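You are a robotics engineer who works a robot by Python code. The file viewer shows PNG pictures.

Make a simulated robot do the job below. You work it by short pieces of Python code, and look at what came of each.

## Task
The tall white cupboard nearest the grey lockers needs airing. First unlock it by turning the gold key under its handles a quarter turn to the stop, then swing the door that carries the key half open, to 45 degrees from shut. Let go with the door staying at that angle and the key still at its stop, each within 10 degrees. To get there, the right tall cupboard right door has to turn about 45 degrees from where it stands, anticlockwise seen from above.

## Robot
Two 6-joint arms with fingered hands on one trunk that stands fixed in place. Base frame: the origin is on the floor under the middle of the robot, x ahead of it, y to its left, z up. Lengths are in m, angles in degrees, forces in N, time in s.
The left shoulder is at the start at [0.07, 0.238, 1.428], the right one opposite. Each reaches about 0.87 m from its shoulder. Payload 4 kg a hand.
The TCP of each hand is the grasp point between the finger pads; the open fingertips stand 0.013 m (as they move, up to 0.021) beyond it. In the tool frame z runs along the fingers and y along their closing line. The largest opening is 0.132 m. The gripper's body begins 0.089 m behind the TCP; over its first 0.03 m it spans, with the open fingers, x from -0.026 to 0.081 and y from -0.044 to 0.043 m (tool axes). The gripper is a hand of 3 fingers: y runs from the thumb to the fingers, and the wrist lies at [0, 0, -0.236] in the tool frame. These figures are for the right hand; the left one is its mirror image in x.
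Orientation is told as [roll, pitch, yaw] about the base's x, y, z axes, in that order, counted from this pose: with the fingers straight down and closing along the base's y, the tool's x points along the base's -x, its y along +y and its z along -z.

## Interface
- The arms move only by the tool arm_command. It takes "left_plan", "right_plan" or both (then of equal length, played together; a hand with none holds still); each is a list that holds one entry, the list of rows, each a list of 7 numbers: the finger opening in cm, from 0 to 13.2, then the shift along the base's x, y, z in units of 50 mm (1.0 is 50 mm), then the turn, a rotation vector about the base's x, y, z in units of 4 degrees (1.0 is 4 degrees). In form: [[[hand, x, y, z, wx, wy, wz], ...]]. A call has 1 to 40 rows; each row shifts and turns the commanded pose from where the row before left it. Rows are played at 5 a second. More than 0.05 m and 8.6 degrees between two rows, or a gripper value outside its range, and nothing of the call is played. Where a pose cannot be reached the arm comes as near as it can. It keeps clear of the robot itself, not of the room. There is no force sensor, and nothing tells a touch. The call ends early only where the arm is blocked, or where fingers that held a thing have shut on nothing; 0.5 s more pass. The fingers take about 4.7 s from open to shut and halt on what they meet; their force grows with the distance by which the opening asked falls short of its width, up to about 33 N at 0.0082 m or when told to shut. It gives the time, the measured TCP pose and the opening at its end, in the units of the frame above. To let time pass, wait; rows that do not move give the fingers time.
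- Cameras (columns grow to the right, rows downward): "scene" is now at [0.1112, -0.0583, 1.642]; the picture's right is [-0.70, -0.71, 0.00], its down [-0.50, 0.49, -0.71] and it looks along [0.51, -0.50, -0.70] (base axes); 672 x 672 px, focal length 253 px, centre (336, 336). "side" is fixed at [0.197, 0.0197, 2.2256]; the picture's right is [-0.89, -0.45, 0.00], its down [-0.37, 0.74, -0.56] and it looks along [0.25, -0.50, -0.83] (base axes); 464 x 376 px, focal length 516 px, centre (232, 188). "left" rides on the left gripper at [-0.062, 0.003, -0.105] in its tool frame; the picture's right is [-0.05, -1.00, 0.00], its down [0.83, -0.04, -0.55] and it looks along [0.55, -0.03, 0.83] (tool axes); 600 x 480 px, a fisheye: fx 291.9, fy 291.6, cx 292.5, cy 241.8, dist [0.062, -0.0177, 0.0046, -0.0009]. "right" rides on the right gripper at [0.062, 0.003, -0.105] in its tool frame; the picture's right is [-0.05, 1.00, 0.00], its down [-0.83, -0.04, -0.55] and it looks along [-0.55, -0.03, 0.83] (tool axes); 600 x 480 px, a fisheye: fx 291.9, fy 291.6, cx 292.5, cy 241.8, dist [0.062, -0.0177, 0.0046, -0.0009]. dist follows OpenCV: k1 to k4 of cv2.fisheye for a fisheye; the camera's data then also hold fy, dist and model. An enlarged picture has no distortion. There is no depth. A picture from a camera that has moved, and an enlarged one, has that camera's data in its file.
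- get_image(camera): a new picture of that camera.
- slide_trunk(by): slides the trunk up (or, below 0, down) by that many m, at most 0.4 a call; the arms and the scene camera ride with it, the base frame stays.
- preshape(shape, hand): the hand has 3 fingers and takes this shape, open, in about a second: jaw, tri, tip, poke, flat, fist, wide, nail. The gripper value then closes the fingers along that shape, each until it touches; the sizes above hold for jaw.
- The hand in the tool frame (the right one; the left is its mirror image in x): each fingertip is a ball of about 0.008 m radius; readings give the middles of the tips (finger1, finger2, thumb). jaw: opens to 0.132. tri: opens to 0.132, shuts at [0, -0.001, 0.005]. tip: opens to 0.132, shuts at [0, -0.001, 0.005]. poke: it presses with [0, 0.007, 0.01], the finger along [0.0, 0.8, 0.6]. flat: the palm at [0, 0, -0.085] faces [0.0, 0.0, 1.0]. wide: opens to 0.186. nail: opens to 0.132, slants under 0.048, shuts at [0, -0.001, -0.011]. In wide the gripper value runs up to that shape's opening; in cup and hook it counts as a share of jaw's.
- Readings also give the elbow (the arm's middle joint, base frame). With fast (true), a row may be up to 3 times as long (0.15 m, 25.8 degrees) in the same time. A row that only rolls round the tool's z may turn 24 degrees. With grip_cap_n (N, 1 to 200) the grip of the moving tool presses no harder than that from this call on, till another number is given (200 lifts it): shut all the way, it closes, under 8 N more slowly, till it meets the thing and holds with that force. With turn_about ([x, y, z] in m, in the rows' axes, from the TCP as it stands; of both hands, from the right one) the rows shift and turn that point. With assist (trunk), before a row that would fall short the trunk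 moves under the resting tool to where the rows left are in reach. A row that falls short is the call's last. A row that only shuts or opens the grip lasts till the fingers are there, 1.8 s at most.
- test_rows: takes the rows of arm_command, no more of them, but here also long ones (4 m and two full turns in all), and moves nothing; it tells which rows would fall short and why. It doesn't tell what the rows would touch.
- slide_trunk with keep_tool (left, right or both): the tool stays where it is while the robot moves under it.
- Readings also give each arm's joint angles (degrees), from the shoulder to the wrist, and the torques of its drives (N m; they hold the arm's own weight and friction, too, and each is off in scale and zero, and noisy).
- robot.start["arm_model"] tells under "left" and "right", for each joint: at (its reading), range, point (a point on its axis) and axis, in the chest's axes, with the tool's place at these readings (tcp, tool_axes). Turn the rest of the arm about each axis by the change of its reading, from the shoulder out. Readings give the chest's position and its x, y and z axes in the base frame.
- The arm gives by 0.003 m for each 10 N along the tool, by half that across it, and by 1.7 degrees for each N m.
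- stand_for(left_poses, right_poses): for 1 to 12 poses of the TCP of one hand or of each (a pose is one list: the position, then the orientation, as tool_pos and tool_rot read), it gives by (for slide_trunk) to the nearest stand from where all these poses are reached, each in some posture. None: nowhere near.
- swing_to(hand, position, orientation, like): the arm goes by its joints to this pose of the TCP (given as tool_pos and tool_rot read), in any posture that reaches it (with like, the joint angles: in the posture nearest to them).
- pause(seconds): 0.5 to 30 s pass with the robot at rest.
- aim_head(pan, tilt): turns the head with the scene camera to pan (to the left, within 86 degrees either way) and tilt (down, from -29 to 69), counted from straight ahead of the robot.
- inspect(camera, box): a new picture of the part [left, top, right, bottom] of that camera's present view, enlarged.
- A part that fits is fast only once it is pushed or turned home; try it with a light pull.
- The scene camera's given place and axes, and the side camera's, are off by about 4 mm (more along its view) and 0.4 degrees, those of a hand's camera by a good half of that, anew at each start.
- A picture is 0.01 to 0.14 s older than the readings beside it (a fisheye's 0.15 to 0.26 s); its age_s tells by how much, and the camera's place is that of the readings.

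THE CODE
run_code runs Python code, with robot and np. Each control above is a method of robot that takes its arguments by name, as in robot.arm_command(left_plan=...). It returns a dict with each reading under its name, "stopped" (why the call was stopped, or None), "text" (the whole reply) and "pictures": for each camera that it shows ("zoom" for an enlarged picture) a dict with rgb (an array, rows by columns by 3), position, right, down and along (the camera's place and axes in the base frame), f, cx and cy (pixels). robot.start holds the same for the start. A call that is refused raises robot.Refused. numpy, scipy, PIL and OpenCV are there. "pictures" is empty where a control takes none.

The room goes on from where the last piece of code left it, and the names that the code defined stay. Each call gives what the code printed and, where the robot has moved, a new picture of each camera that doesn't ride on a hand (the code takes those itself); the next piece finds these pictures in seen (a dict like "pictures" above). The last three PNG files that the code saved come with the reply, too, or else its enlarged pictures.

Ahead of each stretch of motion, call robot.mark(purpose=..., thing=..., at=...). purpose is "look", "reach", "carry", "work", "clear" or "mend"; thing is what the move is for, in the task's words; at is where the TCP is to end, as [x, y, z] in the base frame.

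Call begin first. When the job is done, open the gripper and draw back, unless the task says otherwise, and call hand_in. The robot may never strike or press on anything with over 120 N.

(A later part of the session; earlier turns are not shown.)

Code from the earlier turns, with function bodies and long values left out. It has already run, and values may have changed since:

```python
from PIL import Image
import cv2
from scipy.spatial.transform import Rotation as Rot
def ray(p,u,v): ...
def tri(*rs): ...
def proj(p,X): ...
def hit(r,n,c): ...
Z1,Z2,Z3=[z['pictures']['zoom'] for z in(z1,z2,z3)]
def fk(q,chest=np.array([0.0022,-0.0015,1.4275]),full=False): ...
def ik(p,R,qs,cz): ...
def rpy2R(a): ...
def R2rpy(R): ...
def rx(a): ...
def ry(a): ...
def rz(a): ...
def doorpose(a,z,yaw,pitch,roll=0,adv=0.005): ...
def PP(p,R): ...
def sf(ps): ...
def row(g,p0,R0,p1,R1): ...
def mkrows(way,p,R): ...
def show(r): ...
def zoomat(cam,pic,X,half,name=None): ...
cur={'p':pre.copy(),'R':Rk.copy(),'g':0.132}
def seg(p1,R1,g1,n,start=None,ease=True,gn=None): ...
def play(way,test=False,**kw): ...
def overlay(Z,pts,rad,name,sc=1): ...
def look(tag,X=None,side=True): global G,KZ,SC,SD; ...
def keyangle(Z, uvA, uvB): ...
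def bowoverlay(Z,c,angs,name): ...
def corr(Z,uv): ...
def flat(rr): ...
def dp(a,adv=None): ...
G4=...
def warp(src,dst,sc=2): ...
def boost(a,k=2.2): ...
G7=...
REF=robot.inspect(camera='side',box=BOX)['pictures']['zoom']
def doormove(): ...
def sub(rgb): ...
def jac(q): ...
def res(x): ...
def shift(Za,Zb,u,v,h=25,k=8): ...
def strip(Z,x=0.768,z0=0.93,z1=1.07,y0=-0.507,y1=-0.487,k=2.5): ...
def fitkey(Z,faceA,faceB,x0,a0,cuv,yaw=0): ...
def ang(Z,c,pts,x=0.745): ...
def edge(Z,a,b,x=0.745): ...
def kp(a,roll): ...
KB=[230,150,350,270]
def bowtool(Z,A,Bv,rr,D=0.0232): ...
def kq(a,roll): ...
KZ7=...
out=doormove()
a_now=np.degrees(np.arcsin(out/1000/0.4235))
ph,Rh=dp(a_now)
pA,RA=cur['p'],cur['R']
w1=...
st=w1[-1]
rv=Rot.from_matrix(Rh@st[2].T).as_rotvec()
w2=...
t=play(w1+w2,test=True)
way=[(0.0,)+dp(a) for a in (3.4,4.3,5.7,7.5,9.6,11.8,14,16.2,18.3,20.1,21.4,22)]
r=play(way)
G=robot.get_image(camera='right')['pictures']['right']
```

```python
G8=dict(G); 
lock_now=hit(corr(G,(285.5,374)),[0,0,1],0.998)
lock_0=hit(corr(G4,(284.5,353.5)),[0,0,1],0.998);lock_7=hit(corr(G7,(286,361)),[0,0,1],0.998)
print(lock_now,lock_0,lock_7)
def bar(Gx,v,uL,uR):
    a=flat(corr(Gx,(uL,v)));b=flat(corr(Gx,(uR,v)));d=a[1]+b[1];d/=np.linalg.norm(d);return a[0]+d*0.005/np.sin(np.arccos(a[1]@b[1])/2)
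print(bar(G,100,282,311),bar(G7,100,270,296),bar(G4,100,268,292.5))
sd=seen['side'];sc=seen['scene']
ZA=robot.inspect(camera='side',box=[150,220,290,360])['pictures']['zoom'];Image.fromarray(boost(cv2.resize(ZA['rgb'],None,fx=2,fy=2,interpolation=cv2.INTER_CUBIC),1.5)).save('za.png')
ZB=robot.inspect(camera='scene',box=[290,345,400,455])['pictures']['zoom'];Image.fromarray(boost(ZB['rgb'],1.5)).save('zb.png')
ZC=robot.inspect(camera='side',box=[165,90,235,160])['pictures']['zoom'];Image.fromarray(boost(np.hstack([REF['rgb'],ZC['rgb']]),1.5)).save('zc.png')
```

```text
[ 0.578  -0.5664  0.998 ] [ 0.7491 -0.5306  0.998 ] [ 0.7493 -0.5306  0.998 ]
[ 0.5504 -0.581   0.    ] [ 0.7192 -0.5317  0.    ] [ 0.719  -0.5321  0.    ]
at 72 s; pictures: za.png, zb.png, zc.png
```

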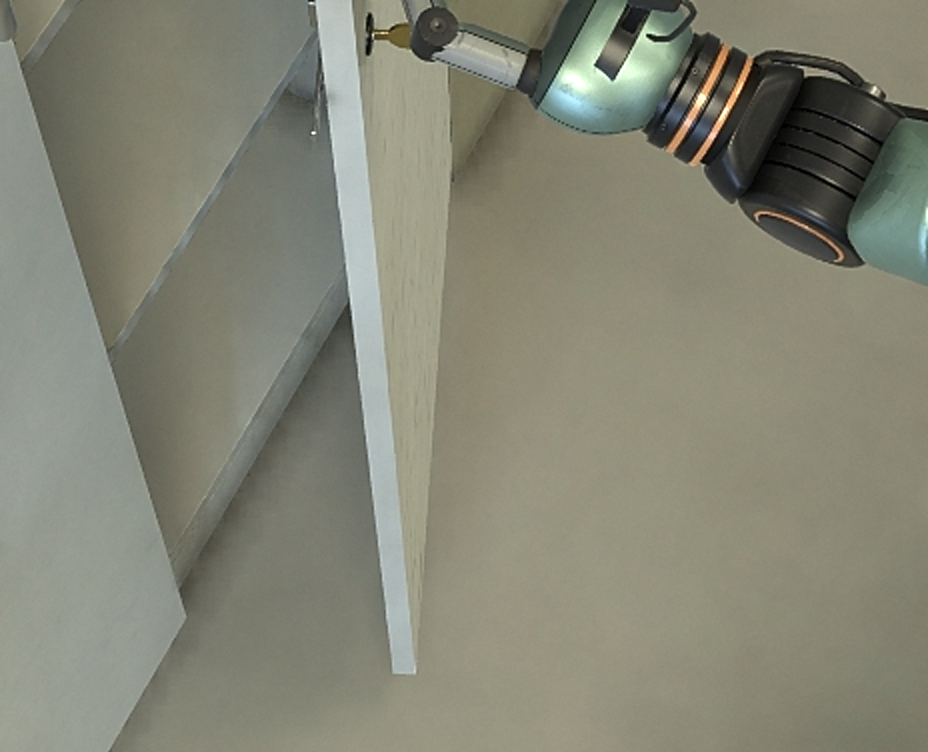

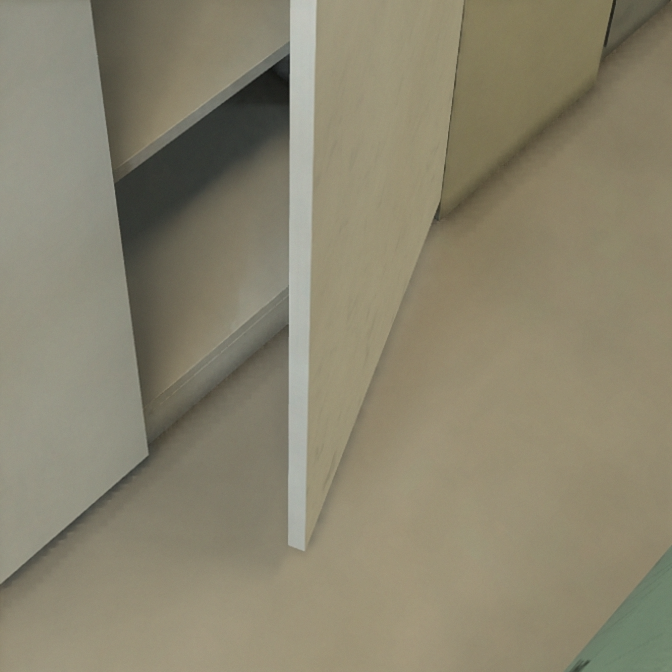

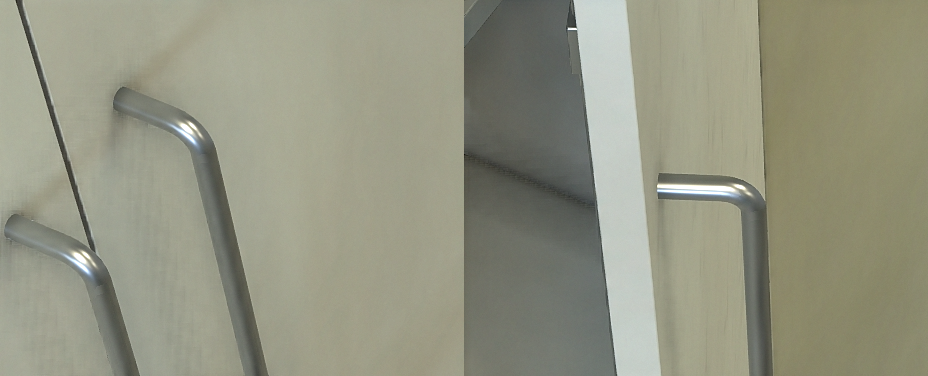

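```python
H=np.array([0.7495,-0.957,0])
way=[(0.0,)+dp(a) for a in (22.6,23.4,24.6,26.2,28.1,30.1,32.1,34.1,36,37.7,39.2,40.5,41.6,42.5,43.2,43.7,44.05,44.25)]
t=play(way,test=True)
if 'every row' in t:
    r=play(way);print('lag',(np.array(r['right_tool_pos'])-cur['p'])*1000)
    G=robot.get_image(camera='right')['pictures']['right'];Image.fromarray(G['rgb']).save('r10.png')
    ZB=robot.inspect(camera='scene',box=[290,345,410,465])['pictures']['zoom'];Image.fromarray(boost(ZB['rgb'],1.5)).save('zb.png')
    ZA=robot.inspect(camera='side',box=[150,220,290,360])['pictures']['zoom'];Image.fromarray(boost(cv2.resize(ZA['rgb'],None,fx=2,fy=2,interpolation=cv2.INTER_CUBIC),1.5)).save('za.png')
```

```text
every row is in reach
right fingertips at the last pose, as now bent (base frame): [[0.434, -0.679, 1.114], [0.439, -0.677, 1.09], [0.433, -0.674, 1.101]]
stopped None
time_s 76.1
right_tool_pos [0.4335, -0.677, 1.1007]
right_tool_rot [-179.5, 75.9, 17.3]
right_grip_width 0.0001
right_fingertips [[0.012, 0.0089, 0.0058], [-0.0119, 0.0052, 0.0048], [0.0, -0.0051, 0.0018]]
right_joint angles [-33.2, 73.1, 0.0, 54.7, 38.3, 75.4, 136.3]
right_joint torques [2.19, 11.21, -0.43, -0.84, 0.2, 1.4, -0.09]
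chest position [0.0024, -0.0021, 1.3212]
lag [ 0.7913 -0.5001 -0.5096]
at 76 s; pictures: scene, side, r10.png, zb.png, za.png
```

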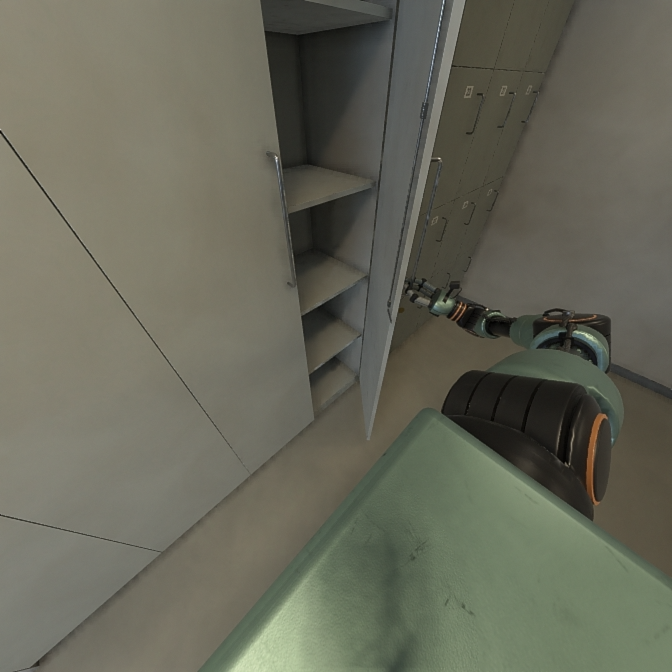

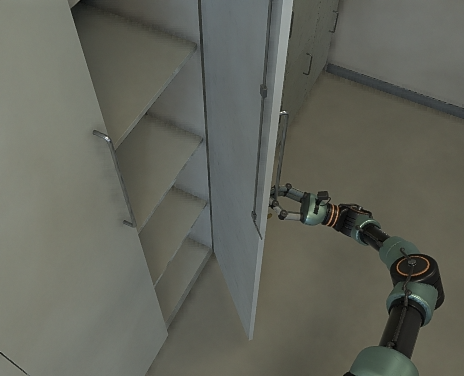

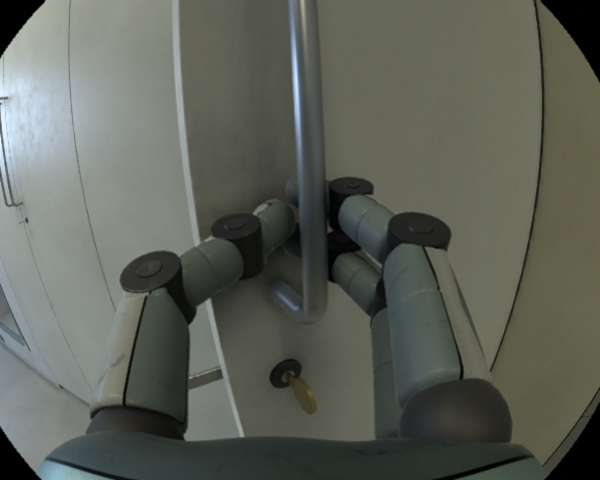

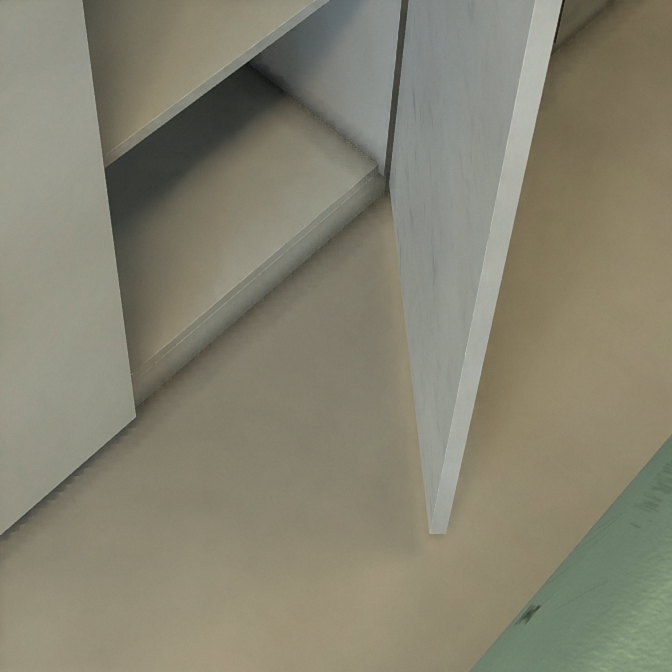

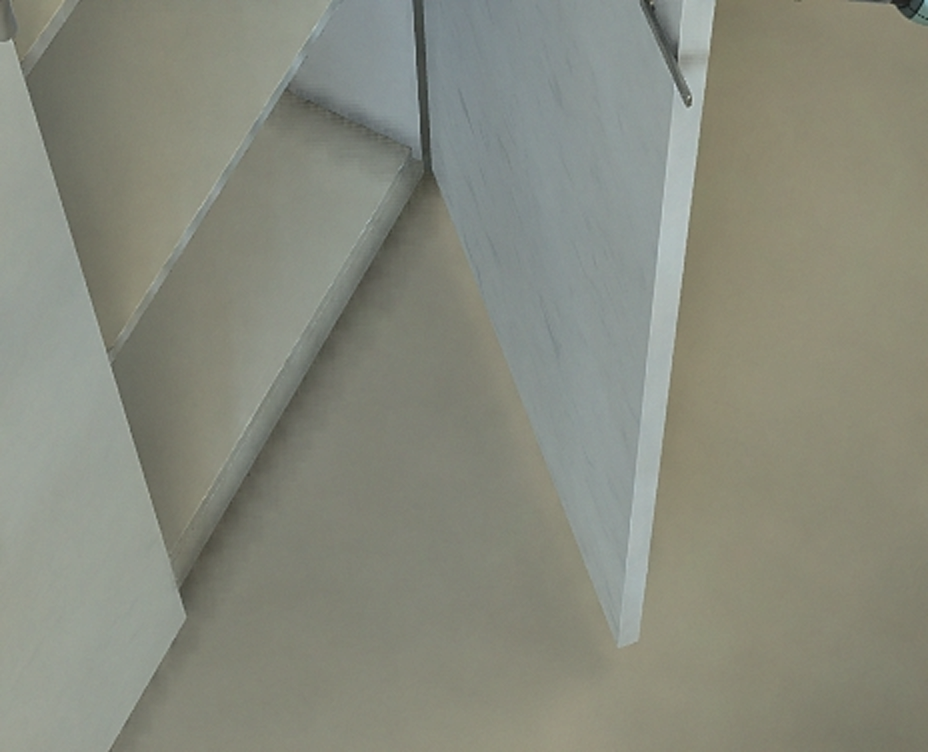

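```python
def edgeang(Z,a,b):
    d=hit(ray(Z,*b),[0,0,1],0.02)-hit(ray(Z,*a),[0,0,1],0.02);return np.degrees(np.arctan2(-d[0],d[1]))
print('scene',edgeang(ZB,(389,187),(429.5,533))-edgeang(ZB,(135,416),(0,534)))
print('side',edgeang(ZA,(432/2,167/2),(619/2,646/2))-edgeang(ZA,(185/2,617/2),(108/2,750/2)))
ln=hit(corr(G,(285.5,373.5)),[0,0,1],0.998);print('lock',ln,np.degrees(2*np.arcsin(np.linalg.norm(ln-lock_0)/2/0.4264)))
pc,Rc=cur['p'].copy(),cur['R'].copy()
bk=-rz(17)@np.array([1,0,0]);sdv=Rc[:,1]
ret=[(g_,pc+bk*b+sdv*l+[0,0,dz],Rc) for g_,b,l,dz in ((0.028,0.004,0.002,0),(0.034,0.009,0.004,0),(0.04,0.016,0.006,0),(0.045,0.025,0.006,0),(0.05,0.038,0.004,-0.001),(0.055,0.055,0.0,-0.004),(0.06,0.074,-0.007,-0.009),(0.065,0.093,-0.016,-0.016),(0.07,0.109,-0.025,-0.023),(0.075,0.12,-0.032,-0.028),(0.08,0.125,-0.035,-0.03))]
t=play([(0.022,pc,Rc)]+ret,test=True)
q=np.array(r['right_joint angles'])
for g_,p_,R_ in ret:
    q,e=ik(p_,R_,q,1.321);print(p_,q.round(0),round(e,3))
```

```text
scene 47.01991179361193
side 46.97048433961463
lock [ 0.4445 -0.6626  0.998 ] 45.81726791676688
every row is in reach
right fingertips at the last pose, as now bent (base frame): [[0.308, -0.687, 1.084], [0.312, -0.682, 1.061], [0.303, -0.674, 1.071]]
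[ 0.4295 -0.6796  1.1012] [-32.  72.   0.  53.  36.  76. 137.] 0.0
[ 0.4253 -0.683   1.1012] [-32.  72.   0.  52.  36.  77. 138.] 0.0
[ 0.4192 -0.6869  1.1012] [-32.  72.   0.  51.  36.  78. 138.] 0.0
[ 0.4106 -0.6895  1.1012] [-34.  73.   0.  51.  38.  79. 138.] 0.0
[ 0.3975 -0.6914  1.1002] [-38.  74.   0.  51.  41.  82. 137.] 0.0
[ 0.3801 -0.6926  1.0972] [-43.  75.   0.  52.  45.  84. 135.] 0.0
[ 0.3599 -0.6914  1.0922] [-48.  75.   0.  52.  49.  88. 133.] 0.0
[ 0.3391 -0.6884  1.0852] [-53.  75.   0.  53.  51.  90. 131.] 0.0
[ 0.3212 -0.6845  1.0782] [-56.  74.   0.  53.  52.  93. 130.] 0.0
[ 0.3086 -0.681   1.0732] [-57.  74.   0.  54.  53.  94. 129.] 0.0
[ 0.303  -0.6796  1.0712] [-58.  73.   0.  54.  53.  95. 129.] 0.0
at 76 s; pictures: scene, side
```

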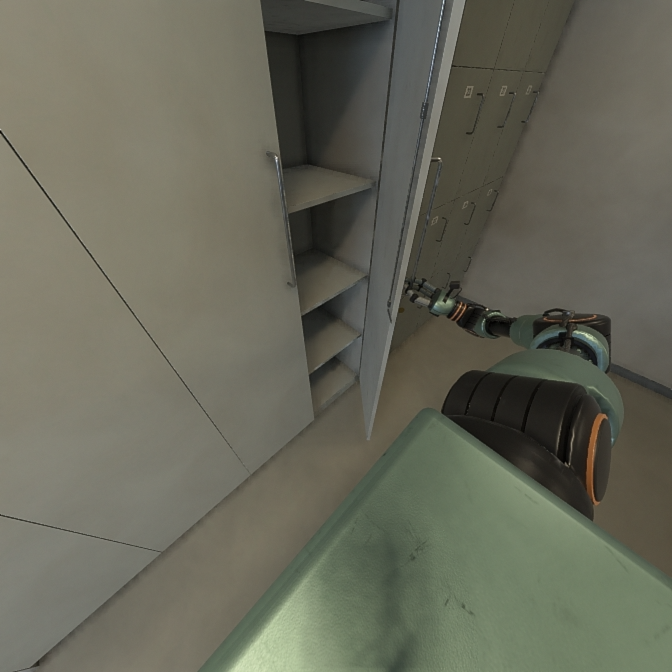

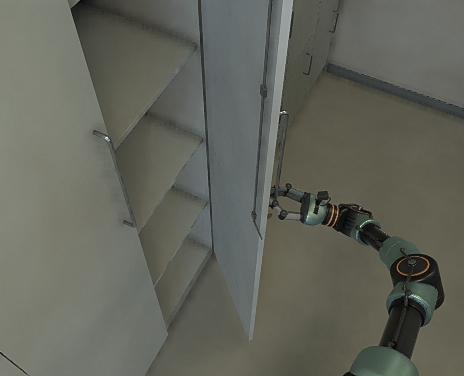

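```python
robot.mark(purpose='clear',thing='handle of the door that carries the key',at=[float(x) for x in ret[-1][1]])
r=play([(0.022,pc,Rc)])
ZA2=robot.inspect(camera='side',box=[150,220,290,360])['pictures']['zoom']
d,mx=shift(ZA,ZA2,314,315,20);print('corner shift px',d,mx)
if np.linalg.norm(d)<6 and r['right_grip_width']>0.017:
    r=play(ret)
    ZA3=robot.inspect(camera='side',box=[150,220,290,360])['pictures']['zoom'];print('corner shift px',shift(ZA,ZA3,314,315,20))
    G=robot.get_image(camera='right')['pictures']['right'];Image.fromarray(G['rgb']).save('r11.png')
    KF=zoomat('right',G,[0.425,-0.655,0.998],75);Image.fromarray(boost(KF['rgb'],1.5)).save('kf.png')
    SF=robot.inspect(camera='scene',box=[365,280,425,340])['pictures']['zoom'];Image.fromarray(boost(SF['rgb'],1.6)).save('sf.png')
```

```text
stopped None
time_s 77.4
right_tool_pos [0.432, -0.6771, 1.1011]
right_tool_rot [179.6, 75.9, 16.7]
right_grip_width 0.0226
right_fingertips [[0.0121, 0.0192, 0.0049], [-0.0115, 0.0189, 0.0051], [0.0001, -0.0202, 0.0041]]
right_joint angles [-32.4, 72.7, 0.0, 54.1, 37.2, 75.7, 136.8]
right_joint torques [2.92, 11.72, -0.75, -0.71, 0.38, 0.56, -0.05]
chest position [0.0009, -0.0006, 1.3219]
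corner shift px [-3.875  1.125] 0.9654605984687805
stopped None
time_s 80.0
right_tool_pos [0.3028, -0.6799, 1.0723]
right_tool_rot [179.6, 75.9, 16.7]
right_grip_width 0.079
right_fingertips [[0.0121, 0.0475, 0.0048], [-0.0121, 0.0477, 0.0062], [0.0003, -0.0494, 0.0043]]
right_joint angles [-58.9, 73.8, 0.0, 54.3, 53.9, 95.1, 128.2]
right_joint torques [0.07, 7.29, -0.54, -2.68, 0.26, 0.67, -0.08]
chest position [0.0005, -0.0006, 1.3219]
corner shift px (array([-3.875,  1.125]), 0.9620085954666138)
at 80 s; pictures: scene, side, r11.png, kf.png, sf.png
```

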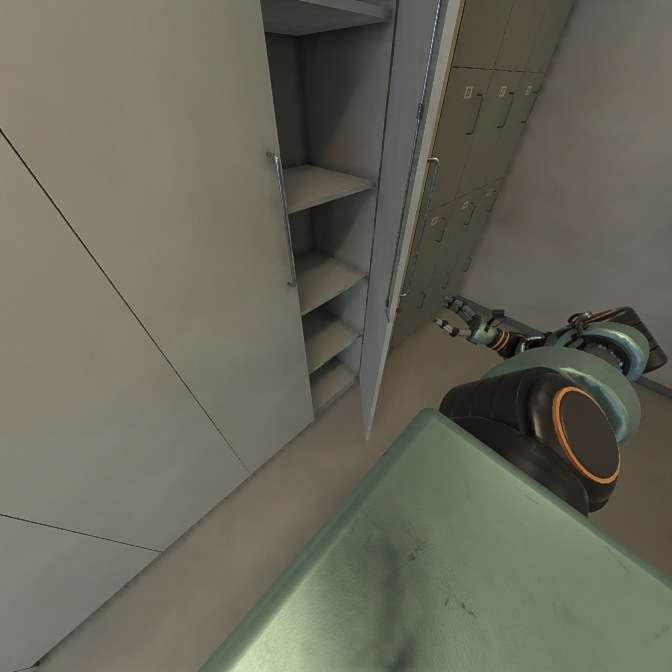

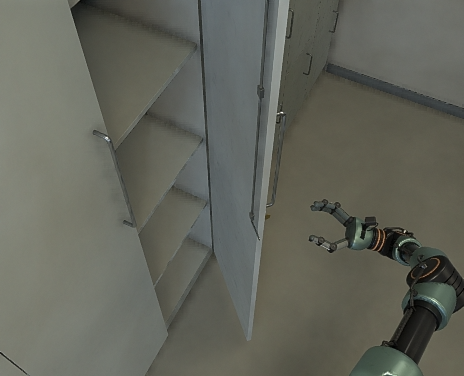

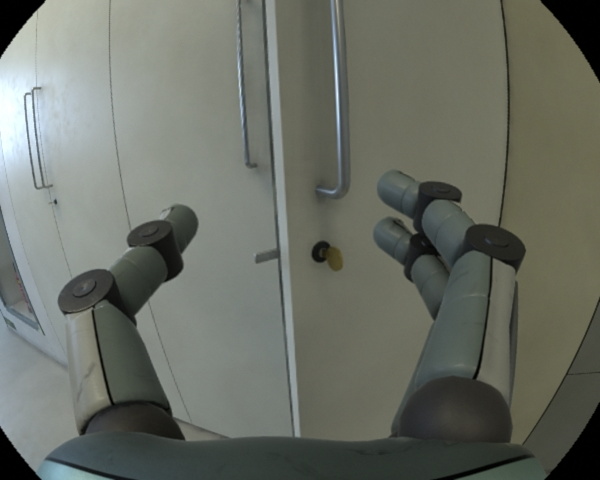

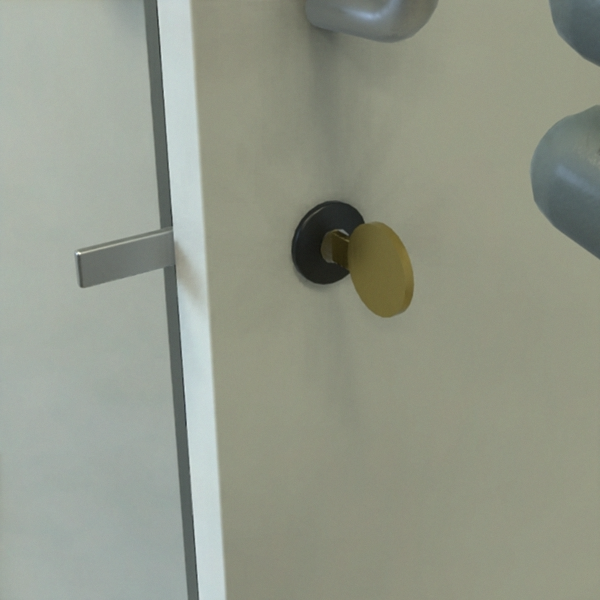

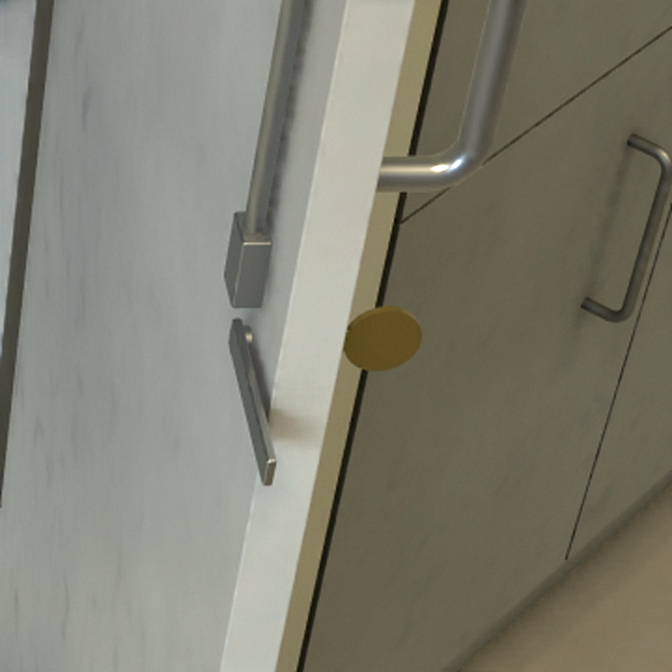

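```python
print('door side cam',edgeang(ZA3,(432/2,167/2),(619/2-3.875,646/2+1.125))-edgeang(ZA3,(185/2,617/2),(108/2,750/2)))
ln=hit(corr(KF,(332,244)),[0,0,1],0.998);a=np.degrees(2*np.arcsin(np.linalg.norm(ln-lock_0)/2/0.4264));print('door by lock',ln,a)
n=rz(45)@np.array([1,0,0]);c=n@ln+0.021
d=hit(ray(KF,79,252),n,c)-hit(ray(KF,173,230),n,c);print('tongue tilt from level',np.degrees(np.arcsin(d[2]/np.linalg.norm(d))))
A3=robot.inspect(camera='side',box=[115,180,175,240])['pictures']['zoom'];print('left door shift px',shift(Z3,A3,108,266,22))
ZA4=robot.inspect(camera='side',box=[150,220,290,360])['pictures']['zoom'];print('door drift px',shift(ZA3,ZA4,310,316,20))
```

```text
door side cam 46.15556044795642
door by lock [ 0.4503 -0.6589  0.998 ] 44.82887816051134
tongue tilt from level -0.49523355425662724
left door shift px (array([ 0.   , -0.125]), 0.9660171866416931)
door drift px (array([0., 0.]), 0.9924818873405457)
at 80 s; pictures: 241_zoom.png, 242_zoom.png
```

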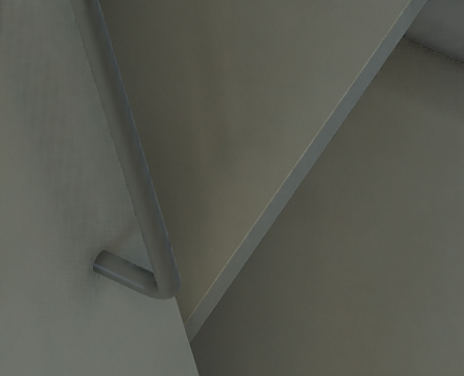

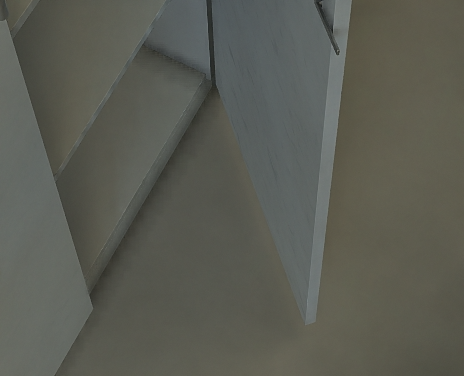

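Request:
hand_in()

```text
Handed in.
```

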